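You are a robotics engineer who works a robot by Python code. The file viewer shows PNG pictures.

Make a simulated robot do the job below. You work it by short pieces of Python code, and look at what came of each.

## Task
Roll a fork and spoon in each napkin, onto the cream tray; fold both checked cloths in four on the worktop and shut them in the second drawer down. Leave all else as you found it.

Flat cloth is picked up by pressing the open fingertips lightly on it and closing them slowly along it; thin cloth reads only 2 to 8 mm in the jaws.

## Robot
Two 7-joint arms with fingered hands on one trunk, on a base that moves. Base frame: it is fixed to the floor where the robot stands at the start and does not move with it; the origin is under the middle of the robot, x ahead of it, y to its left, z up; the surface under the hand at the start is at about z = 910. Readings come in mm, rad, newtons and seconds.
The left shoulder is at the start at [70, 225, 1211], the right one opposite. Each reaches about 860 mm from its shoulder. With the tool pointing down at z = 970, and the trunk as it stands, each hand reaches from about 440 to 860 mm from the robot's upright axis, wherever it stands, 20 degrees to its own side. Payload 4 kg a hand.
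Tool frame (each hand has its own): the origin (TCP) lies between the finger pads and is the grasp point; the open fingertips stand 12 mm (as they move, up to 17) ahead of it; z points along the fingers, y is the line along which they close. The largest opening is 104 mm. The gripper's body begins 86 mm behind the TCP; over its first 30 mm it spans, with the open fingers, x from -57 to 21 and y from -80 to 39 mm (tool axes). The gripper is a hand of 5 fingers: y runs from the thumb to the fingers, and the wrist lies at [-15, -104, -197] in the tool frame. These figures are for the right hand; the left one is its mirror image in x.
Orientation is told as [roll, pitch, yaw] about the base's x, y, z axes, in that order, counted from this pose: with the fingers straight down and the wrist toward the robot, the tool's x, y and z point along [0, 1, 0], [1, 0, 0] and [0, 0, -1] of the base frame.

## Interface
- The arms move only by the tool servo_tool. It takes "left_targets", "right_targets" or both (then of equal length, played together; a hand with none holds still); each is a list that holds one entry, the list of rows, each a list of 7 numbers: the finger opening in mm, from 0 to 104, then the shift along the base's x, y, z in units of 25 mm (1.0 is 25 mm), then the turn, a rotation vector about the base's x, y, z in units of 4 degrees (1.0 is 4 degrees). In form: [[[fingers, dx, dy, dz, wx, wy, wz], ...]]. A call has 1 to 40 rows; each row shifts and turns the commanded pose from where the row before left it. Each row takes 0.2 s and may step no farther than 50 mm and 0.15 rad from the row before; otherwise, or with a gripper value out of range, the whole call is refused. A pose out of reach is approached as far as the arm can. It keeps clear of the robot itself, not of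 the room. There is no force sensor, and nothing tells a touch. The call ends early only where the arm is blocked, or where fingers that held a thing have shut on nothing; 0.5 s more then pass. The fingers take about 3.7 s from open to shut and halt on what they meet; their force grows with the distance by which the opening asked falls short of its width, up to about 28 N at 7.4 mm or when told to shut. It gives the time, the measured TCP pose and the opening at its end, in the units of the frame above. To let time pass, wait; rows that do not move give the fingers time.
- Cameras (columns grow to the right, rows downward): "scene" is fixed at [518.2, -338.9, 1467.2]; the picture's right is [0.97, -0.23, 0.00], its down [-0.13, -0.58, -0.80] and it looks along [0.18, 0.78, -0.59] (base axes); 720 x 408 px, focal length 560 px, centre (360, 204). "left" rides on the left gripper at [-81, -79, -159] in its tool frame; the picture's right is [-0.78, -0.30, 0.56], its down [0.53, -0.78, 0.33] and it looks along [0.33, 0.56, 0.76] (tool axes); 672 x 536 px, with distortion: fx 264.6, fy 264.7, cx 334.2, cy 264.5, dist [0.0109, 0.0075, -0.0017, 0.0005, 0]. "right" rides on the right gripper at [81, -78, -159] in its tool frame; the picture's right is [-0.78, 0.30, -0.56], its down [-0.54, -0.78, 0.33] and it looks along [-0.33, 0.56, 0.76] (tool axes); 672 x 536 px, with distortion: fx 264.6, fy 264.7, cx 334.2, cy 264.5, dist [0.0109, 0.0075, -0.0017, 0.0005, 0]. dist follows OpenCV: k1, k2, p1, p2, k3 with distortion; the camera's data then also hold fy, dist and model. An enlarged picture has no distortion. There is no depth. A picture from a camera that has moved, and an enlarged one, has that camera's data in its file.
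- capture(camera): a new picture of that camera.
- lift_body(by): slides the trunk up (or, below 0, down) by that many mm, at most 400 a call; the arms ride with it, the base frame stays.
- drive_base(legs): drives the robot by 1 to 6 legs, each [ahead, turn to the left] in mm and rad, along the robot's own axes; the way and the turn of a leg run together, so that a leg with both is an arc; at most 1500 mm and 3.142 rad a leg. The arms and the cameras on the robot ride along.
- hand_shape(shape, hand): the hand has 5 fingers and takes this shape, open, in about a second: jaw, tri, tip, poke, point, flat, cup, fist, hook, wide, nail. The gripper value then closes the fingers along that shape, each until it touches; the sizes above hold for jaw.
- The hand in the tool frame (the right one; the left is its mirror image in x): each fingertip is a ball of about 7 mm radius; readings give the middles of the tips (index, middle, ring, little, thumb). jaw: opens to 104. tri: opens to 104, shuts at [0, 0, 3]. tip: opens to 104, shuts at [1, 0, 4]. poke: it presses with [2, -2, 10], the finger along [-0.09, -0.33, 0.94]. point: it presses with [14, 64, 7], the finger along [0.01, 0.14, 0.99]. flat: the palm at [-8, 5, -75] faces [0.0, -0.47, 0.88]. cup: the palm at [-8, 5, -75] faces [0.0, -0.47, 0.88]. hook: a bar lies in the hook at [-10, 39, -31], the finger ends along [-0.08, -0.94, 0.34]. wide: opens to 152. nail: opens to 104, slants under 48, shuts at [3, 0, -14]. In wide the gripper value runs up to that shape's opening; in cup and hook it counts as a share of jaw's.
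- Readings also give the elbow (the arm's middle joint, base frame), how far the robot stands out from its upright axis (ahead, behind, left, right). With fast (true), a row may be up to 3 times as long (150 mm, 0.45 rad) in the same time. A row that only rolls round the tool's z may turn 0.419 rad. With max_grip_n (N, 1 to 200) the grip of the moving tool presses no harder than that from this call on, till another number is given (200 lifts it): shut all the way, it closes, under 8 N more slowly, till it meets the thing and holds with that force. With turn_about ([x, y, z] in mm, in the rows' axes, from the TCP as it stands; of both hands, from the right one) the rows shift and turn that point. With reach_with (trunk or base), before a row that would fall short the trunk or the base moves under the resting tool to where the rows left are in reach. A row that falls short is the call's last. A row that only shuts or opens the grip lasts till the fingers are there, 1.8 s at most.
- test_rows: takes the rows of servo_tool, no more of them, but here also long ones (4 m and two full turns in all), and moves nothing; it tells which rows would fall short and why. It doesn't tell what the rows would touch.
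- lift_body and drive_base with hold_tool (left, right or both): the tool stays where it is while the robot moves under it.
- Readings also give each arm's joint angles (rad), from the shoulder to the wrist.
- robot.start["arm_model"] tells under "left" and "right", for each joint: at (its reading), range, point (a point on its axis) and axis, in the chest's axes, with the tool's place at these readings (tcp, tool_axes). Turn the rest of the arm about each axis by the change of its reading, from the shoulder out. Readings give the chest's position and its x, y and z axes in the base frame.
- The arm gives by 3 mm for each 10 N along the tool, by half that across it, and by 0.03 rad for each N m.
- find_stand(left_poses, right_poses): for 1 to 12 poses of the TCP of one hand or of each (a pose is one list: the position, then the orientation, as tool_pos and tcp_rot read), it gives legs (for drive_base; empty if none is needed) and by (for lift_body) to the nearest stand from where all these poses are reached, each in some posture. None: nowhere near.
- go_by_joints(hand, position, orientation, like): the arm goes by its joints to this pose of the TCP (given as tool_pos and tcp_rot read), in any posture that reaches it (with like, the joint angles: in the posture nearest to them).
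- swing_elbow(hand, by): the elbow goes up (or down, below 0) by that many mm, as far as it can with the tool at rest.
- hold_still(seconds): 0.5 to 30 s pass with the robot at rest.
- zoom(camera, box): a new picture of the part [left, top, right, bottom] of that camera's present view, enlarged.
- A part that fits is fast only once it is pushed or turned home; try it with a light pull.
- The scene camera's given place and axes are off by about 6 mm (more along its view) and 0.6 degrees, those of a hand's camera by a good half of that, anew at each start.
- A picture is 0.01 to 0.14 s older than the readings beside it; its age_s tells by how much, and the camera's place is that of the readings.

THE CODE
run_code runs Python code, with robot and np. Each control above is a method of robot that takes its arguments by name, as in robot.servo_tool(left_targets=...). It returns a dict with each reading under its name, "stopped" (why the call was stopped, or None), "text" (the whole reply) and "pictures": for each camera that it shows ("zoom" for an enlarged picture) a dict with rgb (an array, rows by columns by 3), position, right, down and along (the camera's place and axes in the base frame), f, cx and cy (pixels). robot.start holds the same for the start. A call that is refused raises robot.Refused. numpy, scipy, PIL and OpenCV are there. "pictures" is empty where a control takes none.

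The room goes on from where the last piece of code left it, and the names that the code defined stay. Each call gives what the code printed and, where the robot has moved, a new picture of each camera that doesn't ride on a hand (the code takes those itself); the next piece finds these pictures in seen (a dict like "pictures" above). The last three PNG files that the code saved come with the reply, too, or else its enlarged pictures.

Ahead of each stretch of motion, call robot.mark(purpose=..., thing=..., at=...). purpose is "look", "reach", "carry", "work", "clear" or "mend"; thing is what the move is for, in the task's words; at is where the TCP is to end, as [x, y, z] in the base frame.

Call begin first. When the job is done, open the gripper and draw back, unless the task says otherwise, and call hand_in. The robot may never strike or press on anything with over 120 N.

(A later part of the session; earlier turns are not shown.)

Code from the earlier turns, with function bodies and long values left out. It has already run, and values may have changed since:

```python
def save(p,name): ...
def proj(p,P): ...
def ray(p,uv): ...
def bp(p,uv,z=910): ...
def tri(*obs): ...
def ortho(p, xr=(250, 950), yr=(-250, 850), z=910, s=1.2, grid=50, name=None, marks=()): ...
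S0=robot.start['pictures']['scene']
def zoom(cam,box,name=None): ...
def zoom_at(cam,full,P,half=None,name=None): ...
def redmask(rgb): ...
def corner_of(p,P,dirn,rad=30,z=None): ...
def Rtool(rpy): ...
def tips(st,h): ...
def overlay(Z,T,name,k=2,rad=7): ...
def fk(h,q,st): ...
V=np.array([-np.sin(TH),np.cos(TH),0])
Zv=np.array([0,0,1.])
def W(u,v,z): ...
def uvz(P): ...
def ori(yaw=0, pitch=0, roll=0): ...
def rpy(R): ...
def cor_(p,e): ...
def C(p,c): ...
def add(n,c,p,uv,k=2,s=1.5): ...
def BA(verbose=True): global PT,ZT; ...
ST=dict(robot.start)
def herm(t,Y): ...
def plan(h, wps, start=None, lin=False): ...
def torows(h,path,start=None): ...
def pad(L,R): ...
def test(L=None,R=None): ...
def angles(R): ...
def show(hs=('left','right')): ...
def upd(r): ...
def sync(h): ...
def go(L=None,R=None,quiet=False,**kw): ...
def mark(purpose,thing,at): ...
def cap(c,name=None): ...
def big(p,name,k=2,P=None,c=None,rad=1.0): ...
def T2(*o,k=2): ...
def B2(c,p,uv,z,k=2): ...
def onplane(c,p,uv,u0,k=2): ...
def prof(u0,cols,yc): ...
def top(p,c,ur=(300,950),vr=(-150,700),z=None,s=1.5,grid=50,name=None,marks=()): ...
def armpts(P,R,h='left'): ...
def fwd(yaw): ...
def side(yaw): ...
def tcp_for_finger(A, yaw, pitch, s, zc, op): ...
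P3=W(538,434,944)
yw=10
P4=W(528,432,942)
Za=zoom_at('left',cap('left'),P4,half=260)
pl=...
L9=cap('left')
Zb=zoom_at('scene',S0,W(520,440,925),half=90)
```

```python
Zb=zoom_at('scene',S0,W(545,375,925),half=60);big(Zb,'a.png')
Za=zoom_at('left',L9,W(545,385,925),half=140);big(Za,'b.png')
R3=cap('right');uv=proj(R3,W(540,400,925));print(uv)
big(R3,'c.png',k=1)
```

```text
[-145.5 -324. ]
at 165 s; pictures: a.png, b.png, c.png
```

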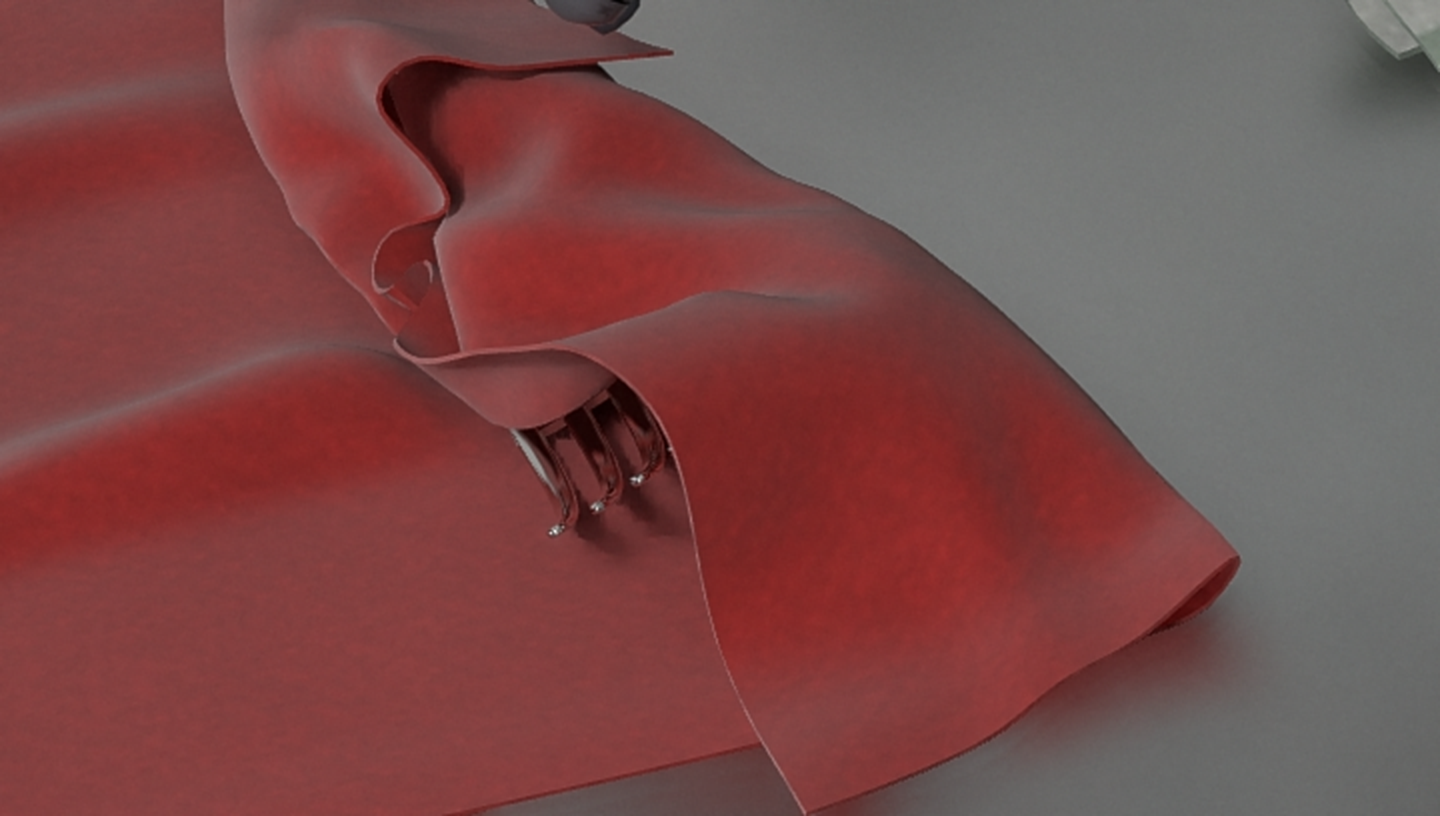

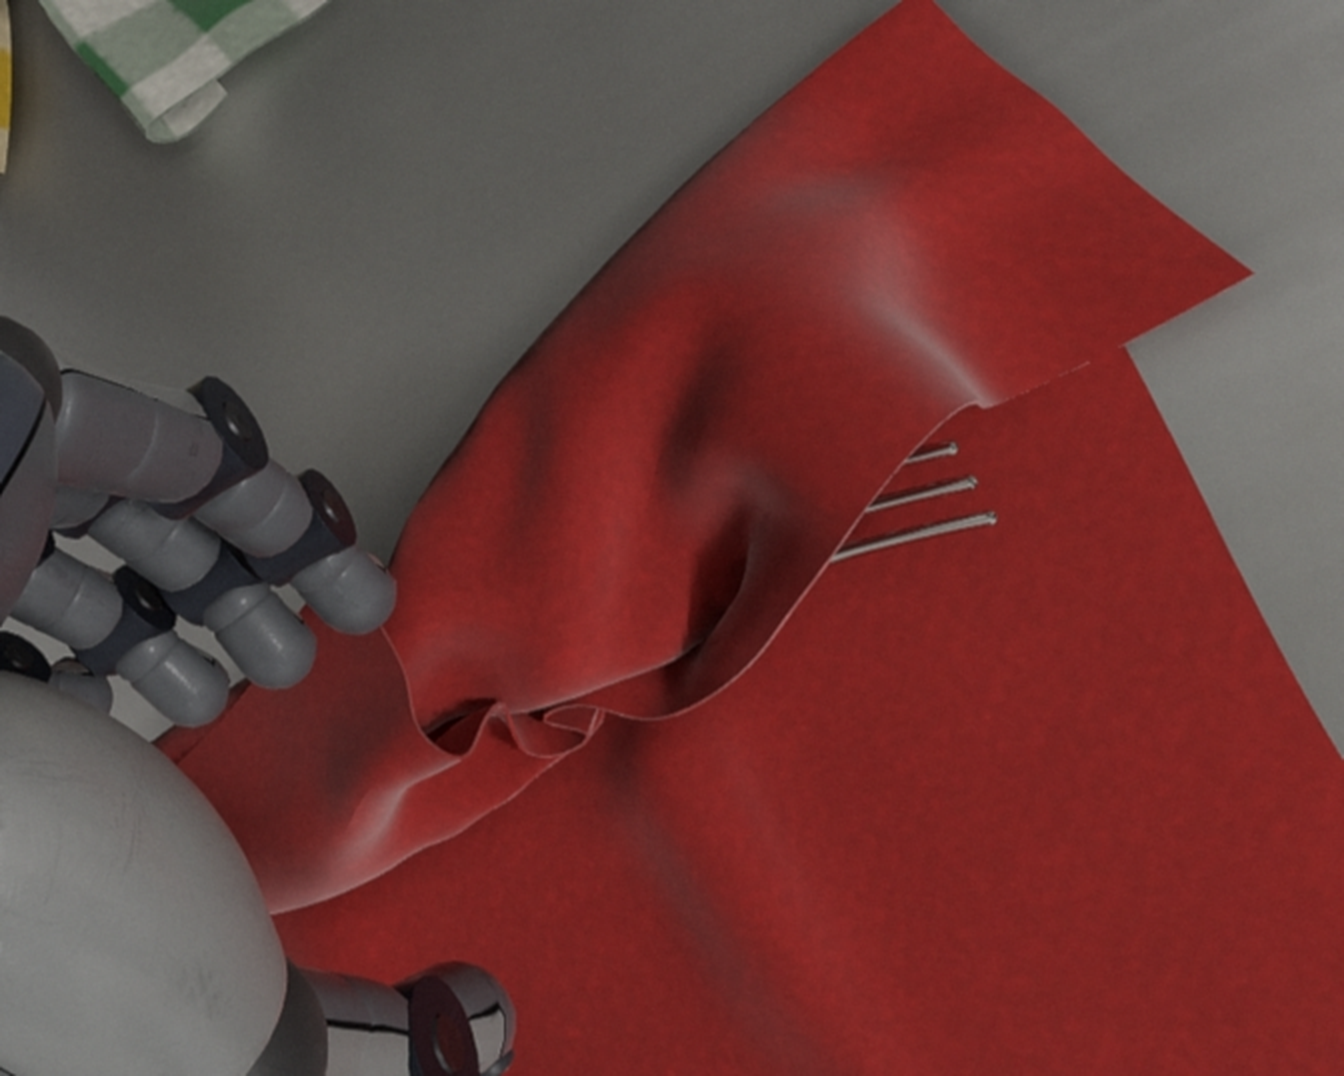

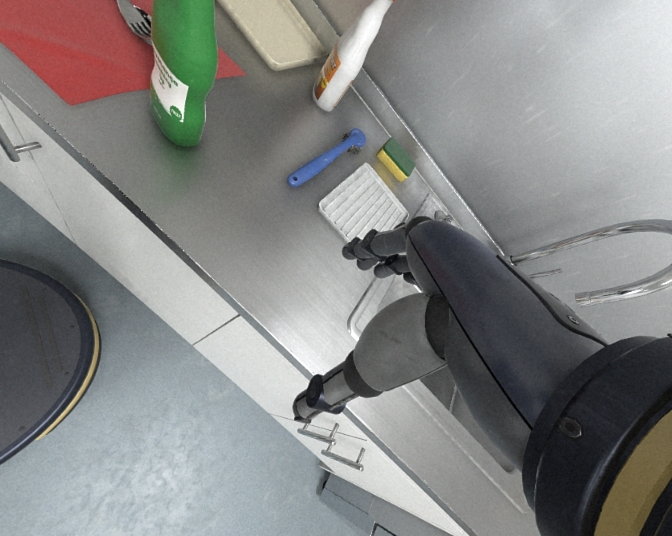

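```python
print(T2(('left',Za,(993,518)),('scene',Zb,(555,531))),T2(('left',Za,(953,448)),('scene',Zb,(637,480))))
Zb=zoom_at('scene',S0,W(480,420,915),half=125)
top(Zb,'scene',ur=(325,660),vr=(220,660),s=2.8,z=911.5,grid=25,name='a.png');
yw=-85
A=W(411,365,0)
Pa=tcp_for_finger(A,yw,8,0,917.3,46)
pl=plan('left',[(W(470,415,985),ori(-35,14,0),50,8),(Pa+[0,0,16],ori(yw,8,0),46,9)])
print(uvz(Pa),armpts(*pl[-1][:2]));test(L=pl)
```

```text
(array([526.4, 335.1, 930.6]), array([0.1, 0.1])) (array([538.2, 336.3, 935.1]), array([0.1, 0.1]))
[408.5 394.1 925.1] {'wrist': array([ 416.8,  470.7, 1150.7]), 'cam': array([ 323. ,  441.9, 1109.4])}
every row is in reach
at 165 s; pictures: scene, a.png
```

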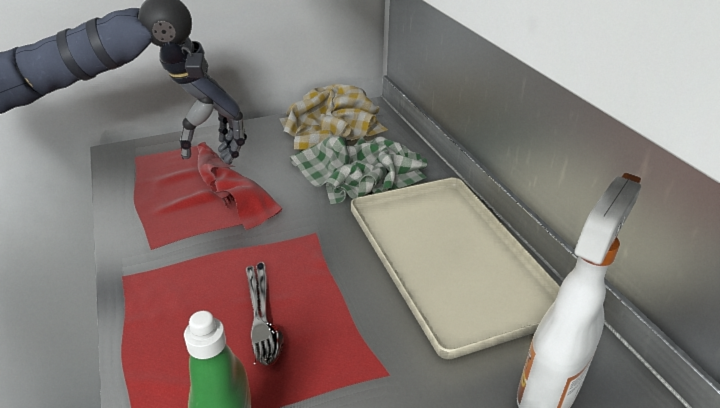

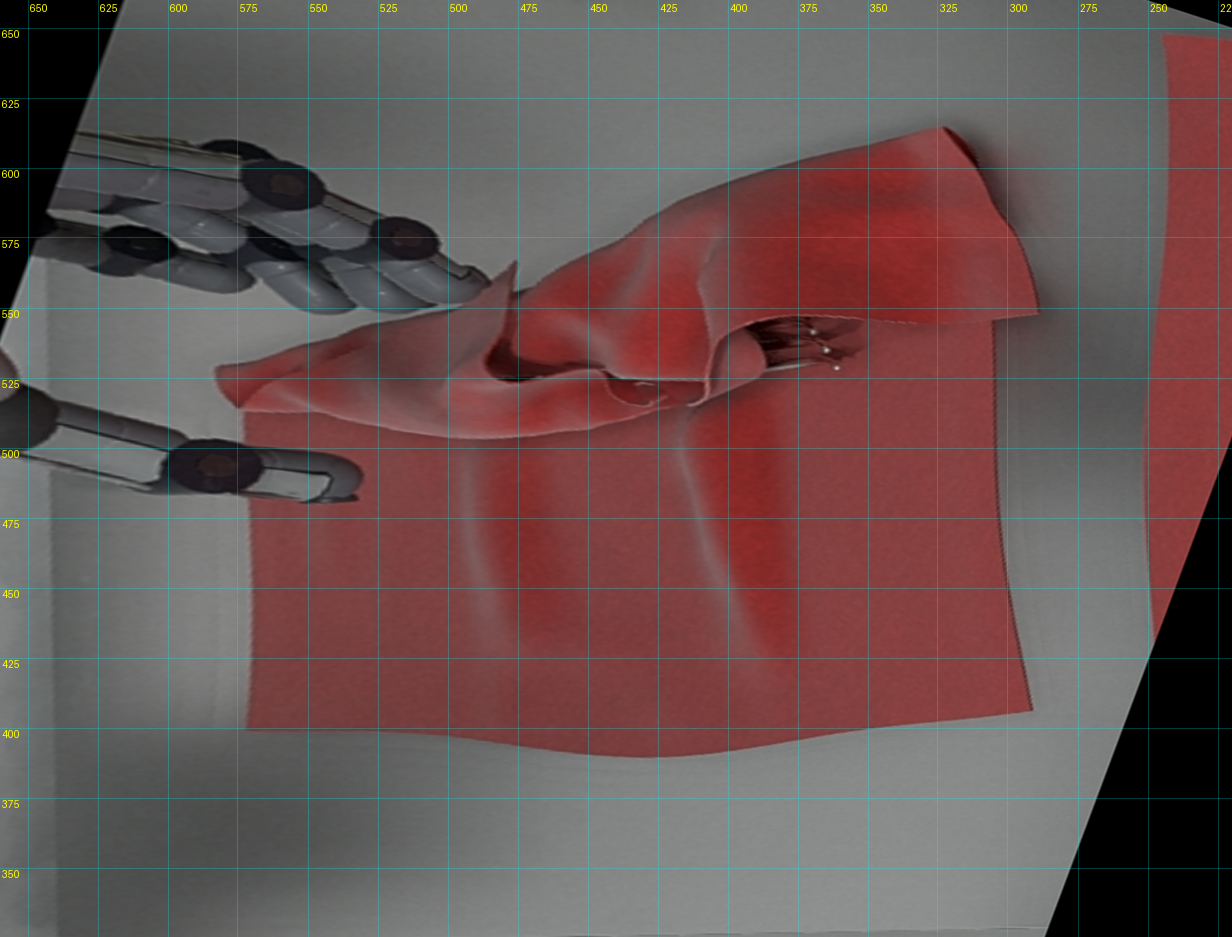

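```python
show()
S=cap('scene'); L=cap('left')
big(S,'a_scene.png',k=2)
big(L,'a_left.png',k=2)
print(pl, Pa, A, yw)
import inspect
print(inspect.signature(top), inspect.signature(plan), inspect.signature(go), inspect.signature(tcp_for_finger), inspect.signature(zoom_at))
```

```text
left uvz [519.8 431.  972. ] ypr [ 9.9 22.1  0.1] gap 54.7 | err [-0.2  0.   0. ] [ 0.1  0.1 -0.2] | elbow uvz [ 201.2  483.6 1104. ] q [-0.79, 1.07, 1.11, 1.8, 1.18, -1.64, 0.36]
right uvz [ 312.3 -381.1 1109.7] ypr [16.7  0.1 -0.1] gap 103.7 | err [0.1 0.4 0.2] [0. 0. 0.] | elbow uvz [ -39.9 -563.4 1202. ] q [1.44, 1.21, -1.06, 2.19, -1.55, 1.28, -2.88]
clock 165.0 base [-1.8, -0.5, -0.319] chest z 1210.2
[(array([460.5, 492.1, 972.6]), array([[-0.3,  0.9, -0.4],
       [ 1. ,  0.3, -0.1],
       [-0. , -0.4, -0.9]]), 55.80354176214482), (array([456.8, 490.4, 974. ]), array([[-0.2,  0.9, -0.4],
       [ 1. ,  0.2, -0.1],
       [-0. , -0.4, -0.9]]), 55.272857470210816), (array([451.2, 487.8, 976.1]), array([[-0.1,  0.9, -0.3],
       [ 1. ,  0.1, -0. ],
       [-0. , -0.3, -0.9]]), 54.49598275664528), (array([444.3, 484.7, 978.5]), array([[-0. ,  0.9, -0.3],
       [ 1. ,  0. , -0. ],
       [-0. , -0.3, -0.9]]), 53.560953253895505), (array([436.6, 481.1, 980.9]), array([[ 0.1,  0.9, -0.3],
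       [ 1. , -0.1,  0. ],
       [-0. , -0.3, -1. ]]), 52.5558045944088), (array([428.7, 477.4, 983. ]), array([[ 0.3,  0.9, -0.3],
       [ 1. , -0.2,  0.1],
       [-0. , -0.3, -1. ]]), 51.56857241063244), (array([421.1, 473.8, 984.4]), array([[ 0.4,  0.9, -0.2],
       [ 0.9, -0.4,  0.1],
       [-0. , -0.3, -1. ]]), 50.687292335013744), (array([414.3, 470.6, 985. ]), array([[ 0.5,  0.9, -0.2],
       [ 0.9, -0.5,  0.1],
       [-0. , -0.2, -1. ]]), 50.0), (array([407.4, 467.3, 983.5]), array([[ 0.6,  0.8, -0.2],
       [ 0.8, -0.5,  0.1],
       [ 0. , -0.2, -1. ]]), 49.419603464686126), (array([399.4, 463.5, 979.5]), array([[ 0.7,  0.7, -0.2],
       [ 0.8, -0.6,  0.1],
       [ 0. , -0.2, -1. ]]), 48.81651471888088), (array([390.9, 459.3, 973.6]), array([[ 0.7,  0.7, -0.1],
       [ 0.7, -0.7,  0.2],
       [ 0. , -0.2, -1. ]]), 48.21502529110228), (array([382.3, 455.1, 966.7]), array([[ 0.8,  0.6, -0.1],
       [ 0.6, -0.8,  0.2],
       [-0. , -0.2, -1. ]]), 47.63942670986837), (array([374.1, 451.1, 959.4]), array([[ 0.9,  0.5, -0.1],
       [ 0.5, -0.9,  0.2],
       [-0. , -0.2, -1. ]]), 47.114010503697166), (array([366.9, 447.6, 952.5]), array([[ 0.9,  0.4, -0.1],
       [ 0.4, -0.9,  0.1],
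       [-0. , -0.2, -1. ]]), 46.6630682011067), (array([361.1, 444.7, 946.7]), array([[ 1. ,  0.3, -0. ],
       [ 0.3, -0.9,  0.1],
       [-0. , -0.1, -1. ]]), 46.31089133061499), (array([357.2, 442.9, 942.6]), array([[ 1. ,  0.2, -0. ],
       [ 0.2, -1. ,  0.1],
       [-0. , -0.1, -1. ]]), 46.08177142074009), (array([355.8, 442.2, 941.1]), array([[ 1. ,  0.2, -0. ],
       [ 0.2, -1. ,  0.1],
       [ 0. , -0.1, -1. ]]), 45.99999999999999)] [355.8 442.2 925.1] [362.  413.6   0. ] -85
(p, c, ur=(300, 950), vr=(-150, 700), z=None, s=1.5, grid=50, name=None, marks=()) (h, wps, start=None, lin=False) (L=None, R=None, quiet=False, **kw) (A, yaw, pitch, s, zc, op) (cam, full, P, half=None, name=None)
at 165 s; pictures: a_scene.png, a_left.png
```

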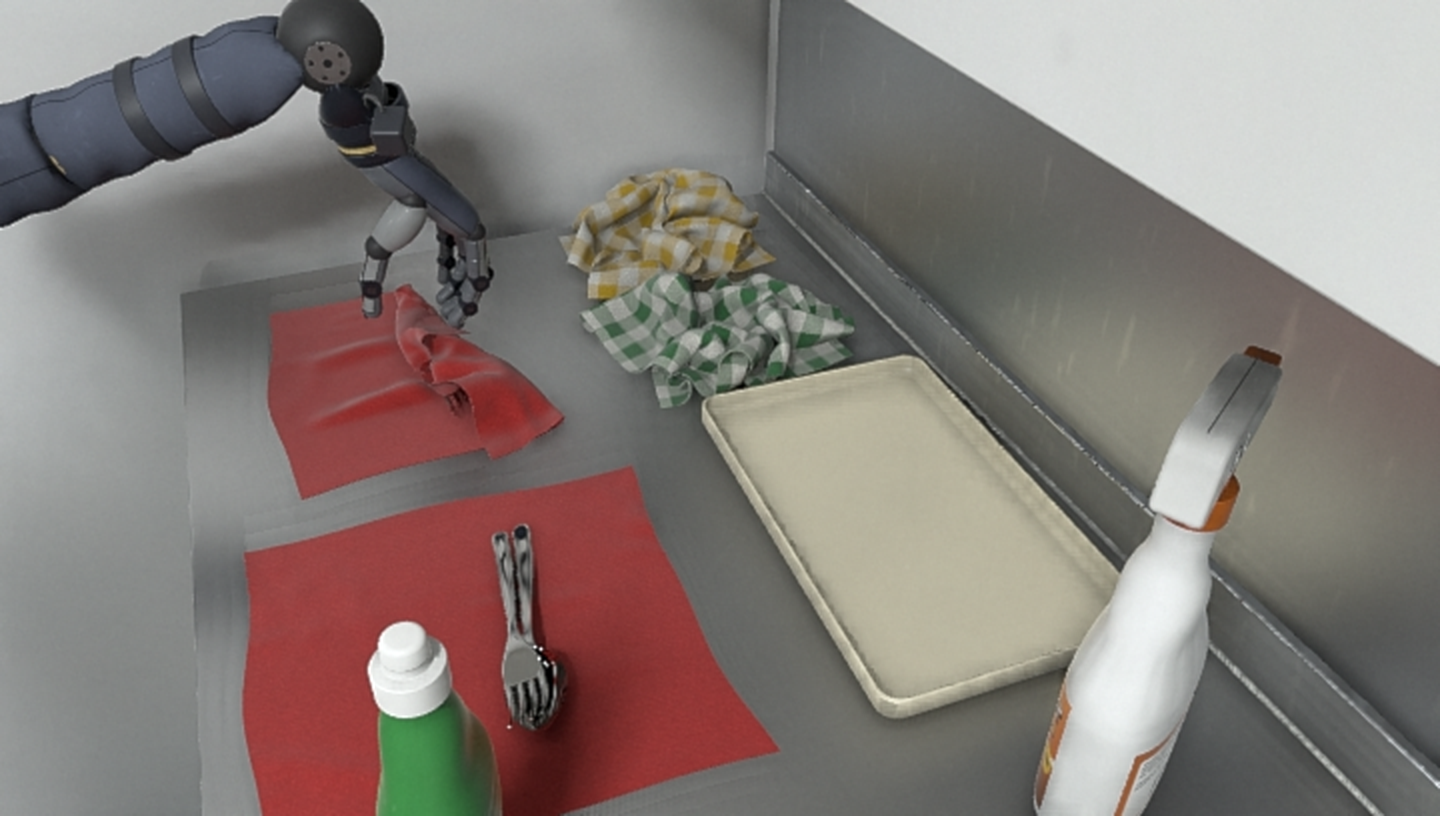

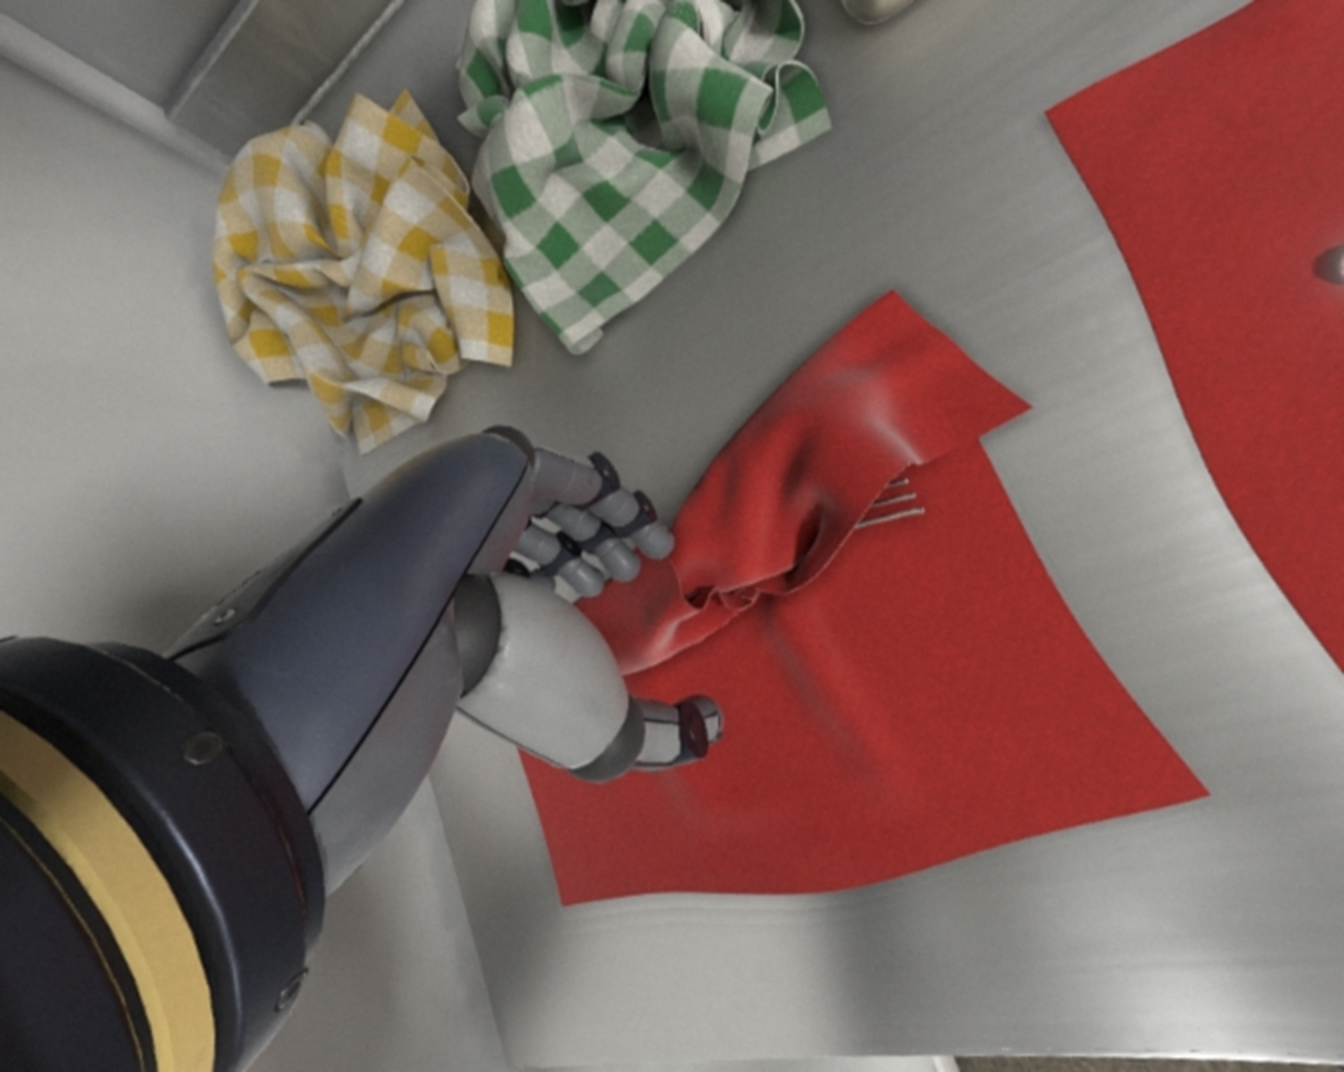

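```python
top(L,'left',(340,700),(240,640),z=913,s=2.5,grid=20,name='a_top.png')
z=zoom_at('scene',S0,W(510,420,915),half=150,name='a_z.png') if False else zoom('scene',[110,120,310,270])
big(z,'a_z.png',k=2)
print(z['rgb'].shape)
print(tips(ST,'left'))
```

```text
(408, 720, 3)
[[493.4 496.4 955.2]
 [487.5 512.2 955.7]
 [483.3 528.7 959.3]
 [486.8 545.7 969.5]
 [429.5 483.1 982.1]]
at 165 s; pictures: a_top.png, a_z.png
```

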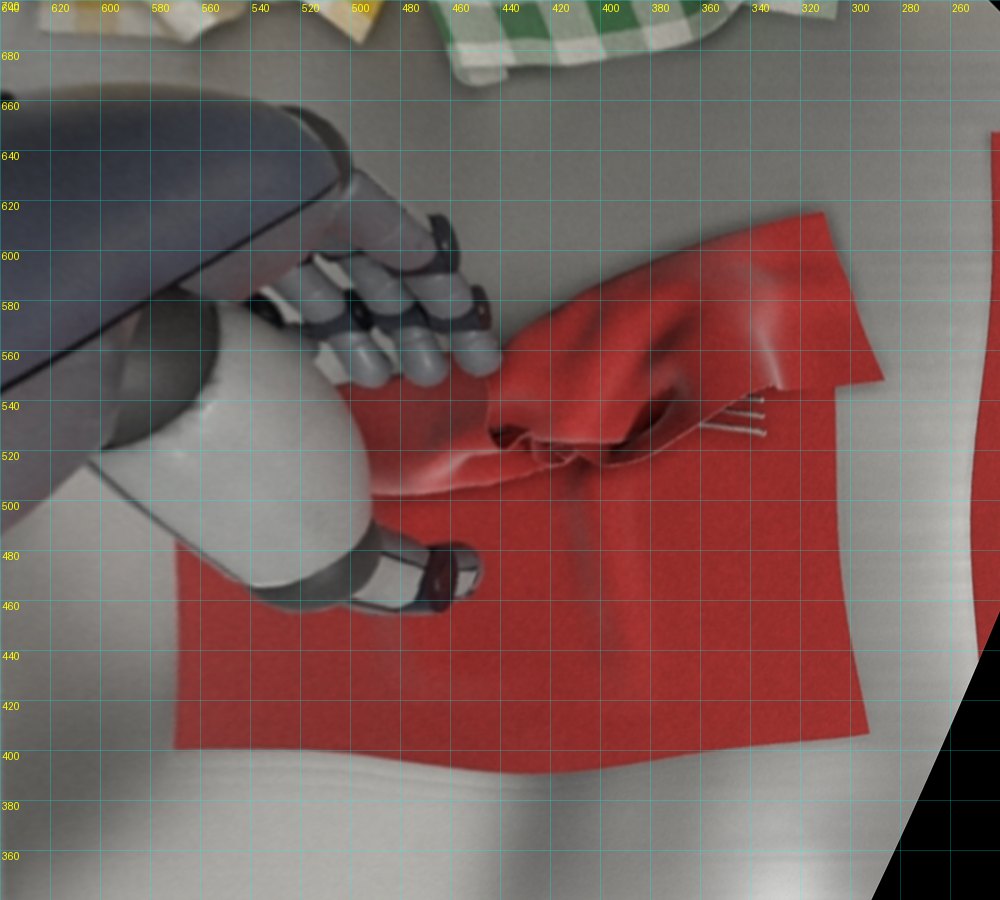

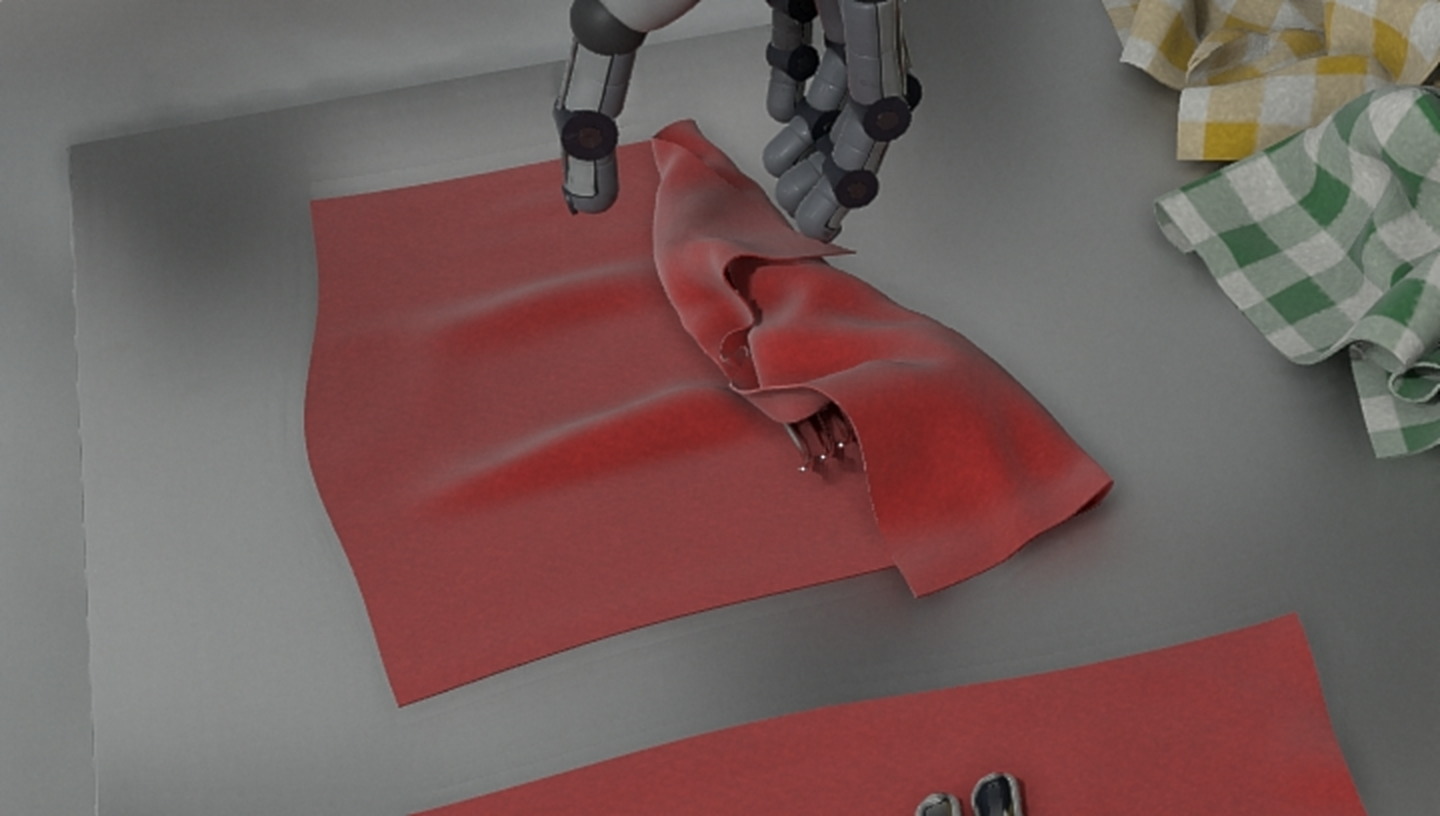

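```python
mark('reach','napkin (left): near edge',Pa)
go(L=pl)
L=cap('left')
tp=tips(ST,'left'); print(np.round([uvz(t) for t in tp],1))
big(L,'a_left.png',k=2)
top(L,'left',(340,700),(240,640),z=912,s=2.5,grid=20,name='a_top.png')
```

```text
left uvz [408.3 394.3 940.9] ypr [-85.1   8.1   0.2] gap 46.0 | err [-0.1  0.2 -0.2] [ 0.1 -0.2 -0.2] | elbow uvz [ 119.2  464.7 1059. ] q [-0.84, 0.78, 1.2, 1.93, 1.67, -1.79, -1.3]
clock 168.8 base [-1.8, -0.5, -0.319] chest z 1210.6
[[404.8 364.4 932.5]
 [422.  365.8 933.2]
 [439.  365.5 936.8]
 [454.3 364.  947.4]
 [406.4 425.1 942.1]]
at 169 s; pictures: scene, a_left.png, a_top.png
```

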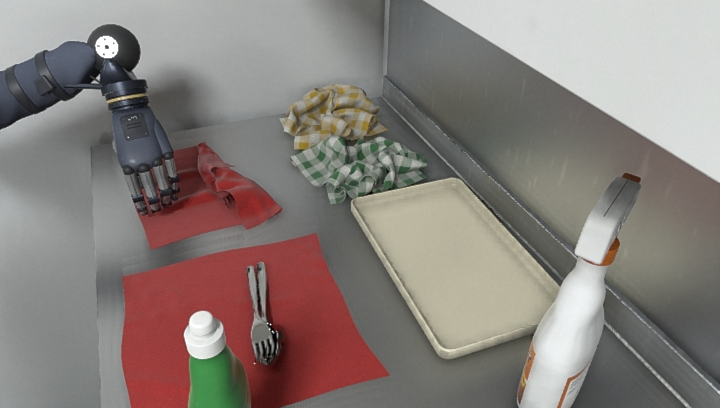

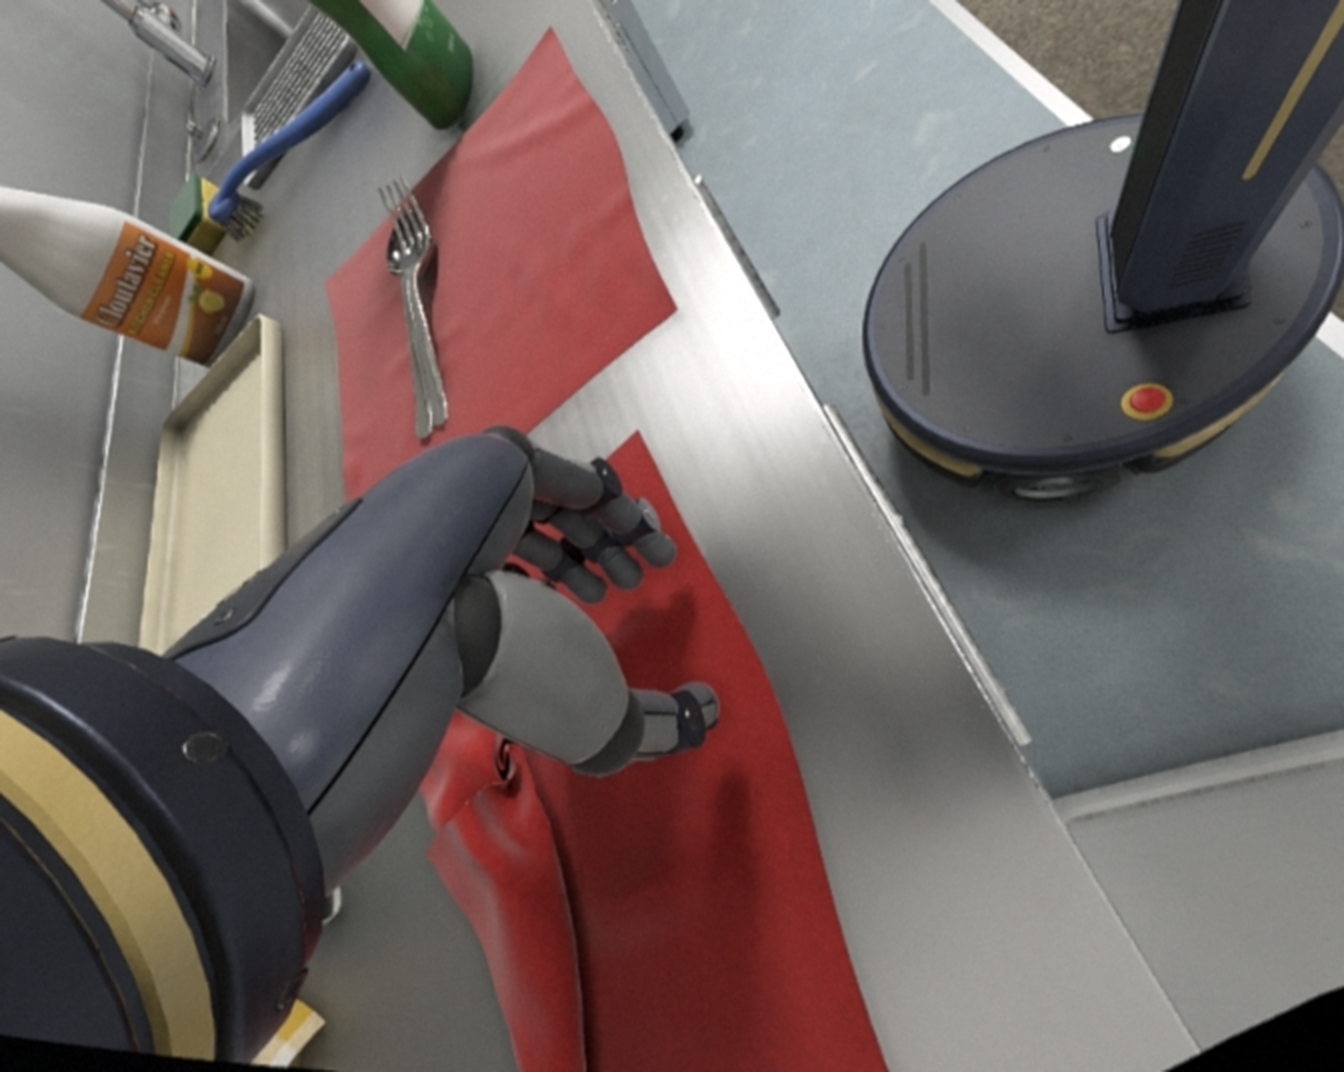

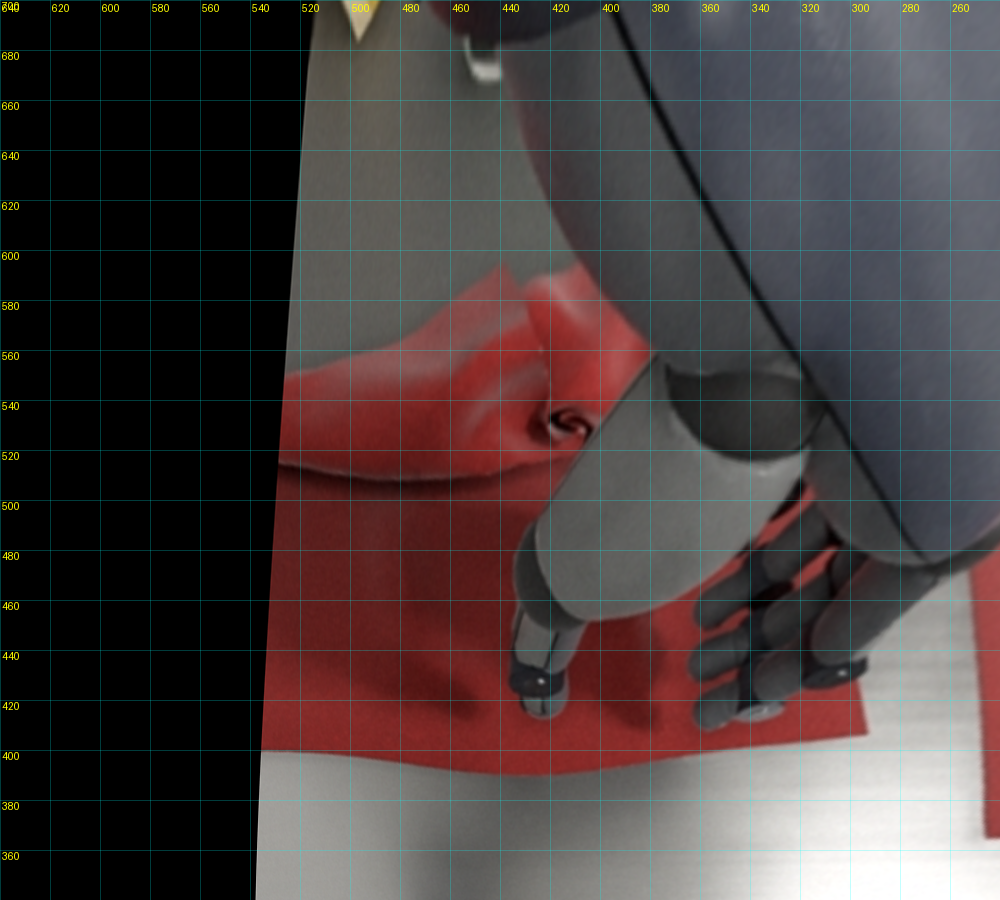

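```python
mark('work','napkin (left): raise a ruck at the near edge',Pa+V*36)
P1=Pa+Zv*0.0
pl=plan('left',[(P1,None,None,4)])
pl+=plan('left',[(P1+V*36,None,None,8)],start=pl[-1])
go(L=pl)
L=cap('left')
tp=tips(ST,'left'); print(np.round([uvz(t) for t in tp],1))
big(L,'a_left.png',k=2)
z=zoom('scene',[90,120,290,270]); big(z,'a_z.png',k=2)
```

```text
left uvz [408.7 429.7 926.4] ypr [-85.    7.8   0.2] gap 46.0 | err [ 0.2 -0.4  1.3] [-0.2 -0.3 -0. ] | elbow uvz [ 118.2  464.9 1059. ] q [-0.85, 0.78, 1.21, 1.81, 1.65, -1.81, -1.43]
clock 171.4 base [-1.8, -0.5, -0.319] chest z 1210.6
[[405.2 399.7 918.2]
 [422.4 401.1 918.9]
 [439.4 400.9 922.4]
 [454.7 399.4 933.1]
 [406.7 460.4 927.5]]
at 171 s; pictures: scene, a_left.png, a_z.png
```

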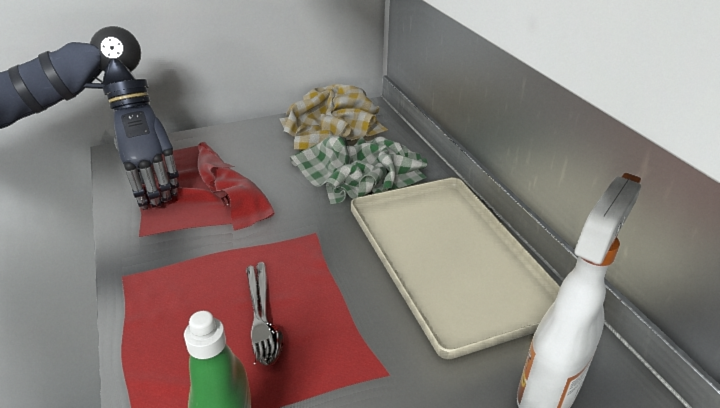

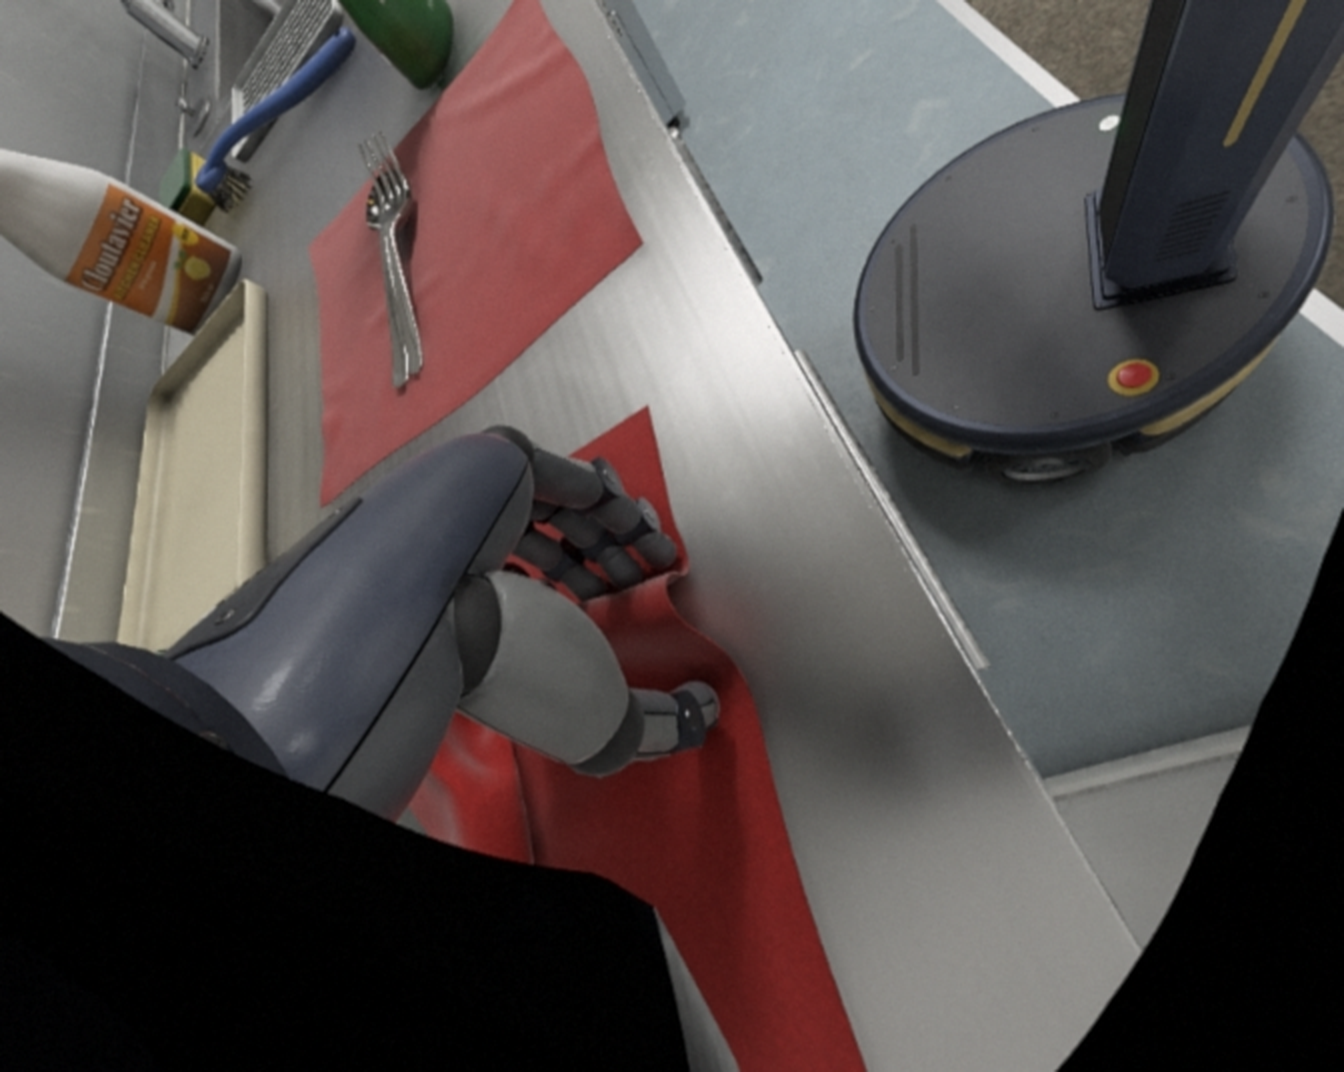

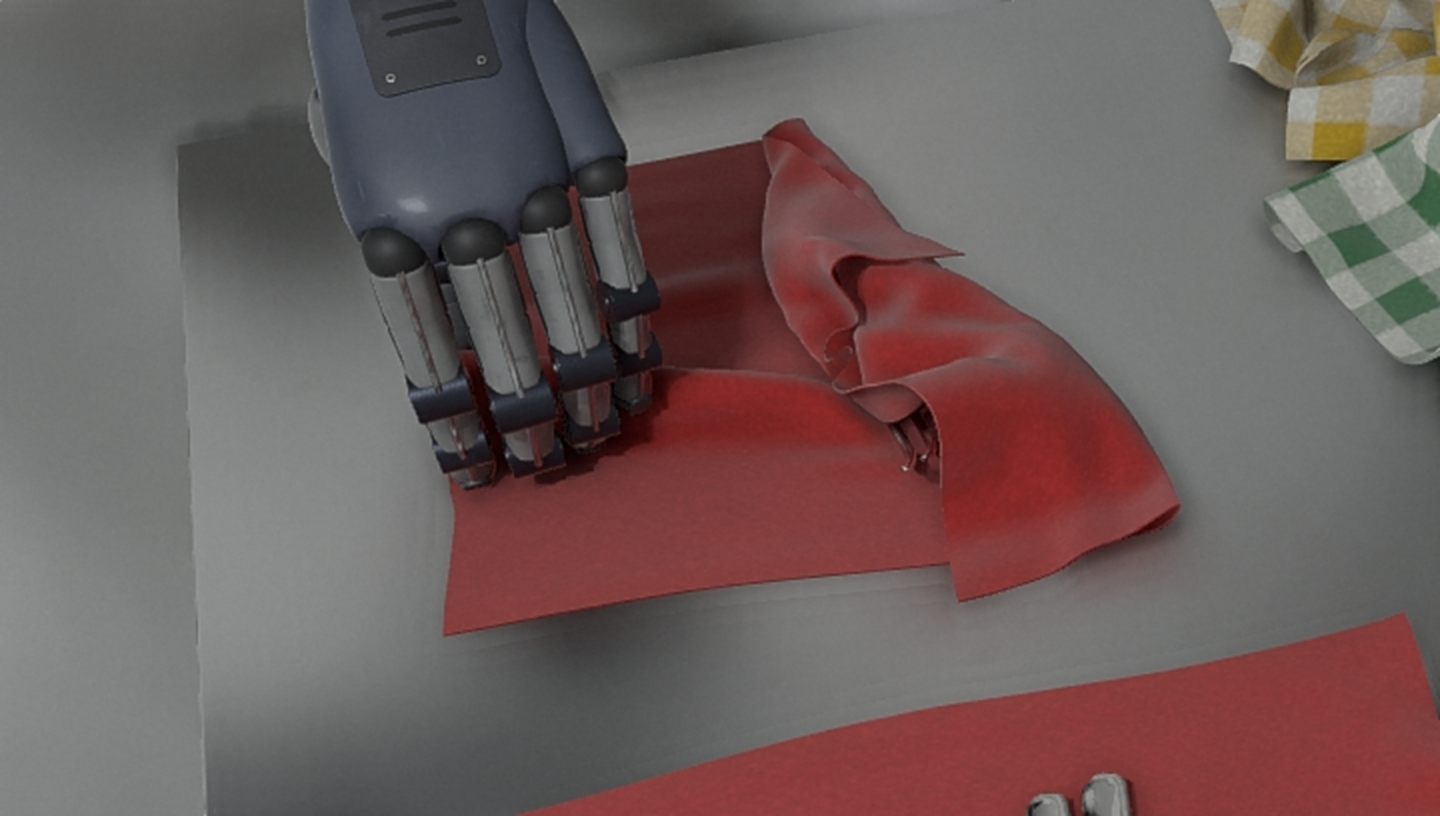

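```python
mark('reach','napkin (left): pinch the ruck',W(408,421,923.6))
pl=plan('left',[(W(408,429,923.8),ori(-85,-1,0),46,3)])
pl+=plan('left',[(W(408,421,923.6),None,8,7)],start=pl[-1],lin=True)
pl+=plan('left',[(None,None,0,1)],start=pl[-1])
pl+=plan('left',[(None,None,0,2)],start=pl[-1])
go(L=pl,max_grip_n=12)
L=cap('left')
tp=tips(ST,'left'); print(np.round([uvz(t) for t in tp],1))
big(L,'a_left.png',k=2)
z=zoom('scene',[90,120,290,270]); big(z,'a_z.png',k=2)
```

```text
left uvz [408.1 421.5 924.1] ypr [-85.   -0.9   0.3] gap 7.6 | err [0.1 0.5 0.5] [ 0.1 -0.3 -0. ] | elbow uvz [ 119.4  458.6 1048. ] q [-0.8, 0.76, 1.2, 1.73, 1.75, -1.83, -1.48]
clock 174.7 base [-1.8, -0.5, -0.319] chest z 1210.6
[[403.9 411.5 921.9]
 [419.9 414.  922.5]
 [436.2 417.9 923.5]
 [451.8 417.7 935.8]
 [407.8 426.5 924.4]]
at 175 s; pictures: scene, a_left.png, a_z.png
```

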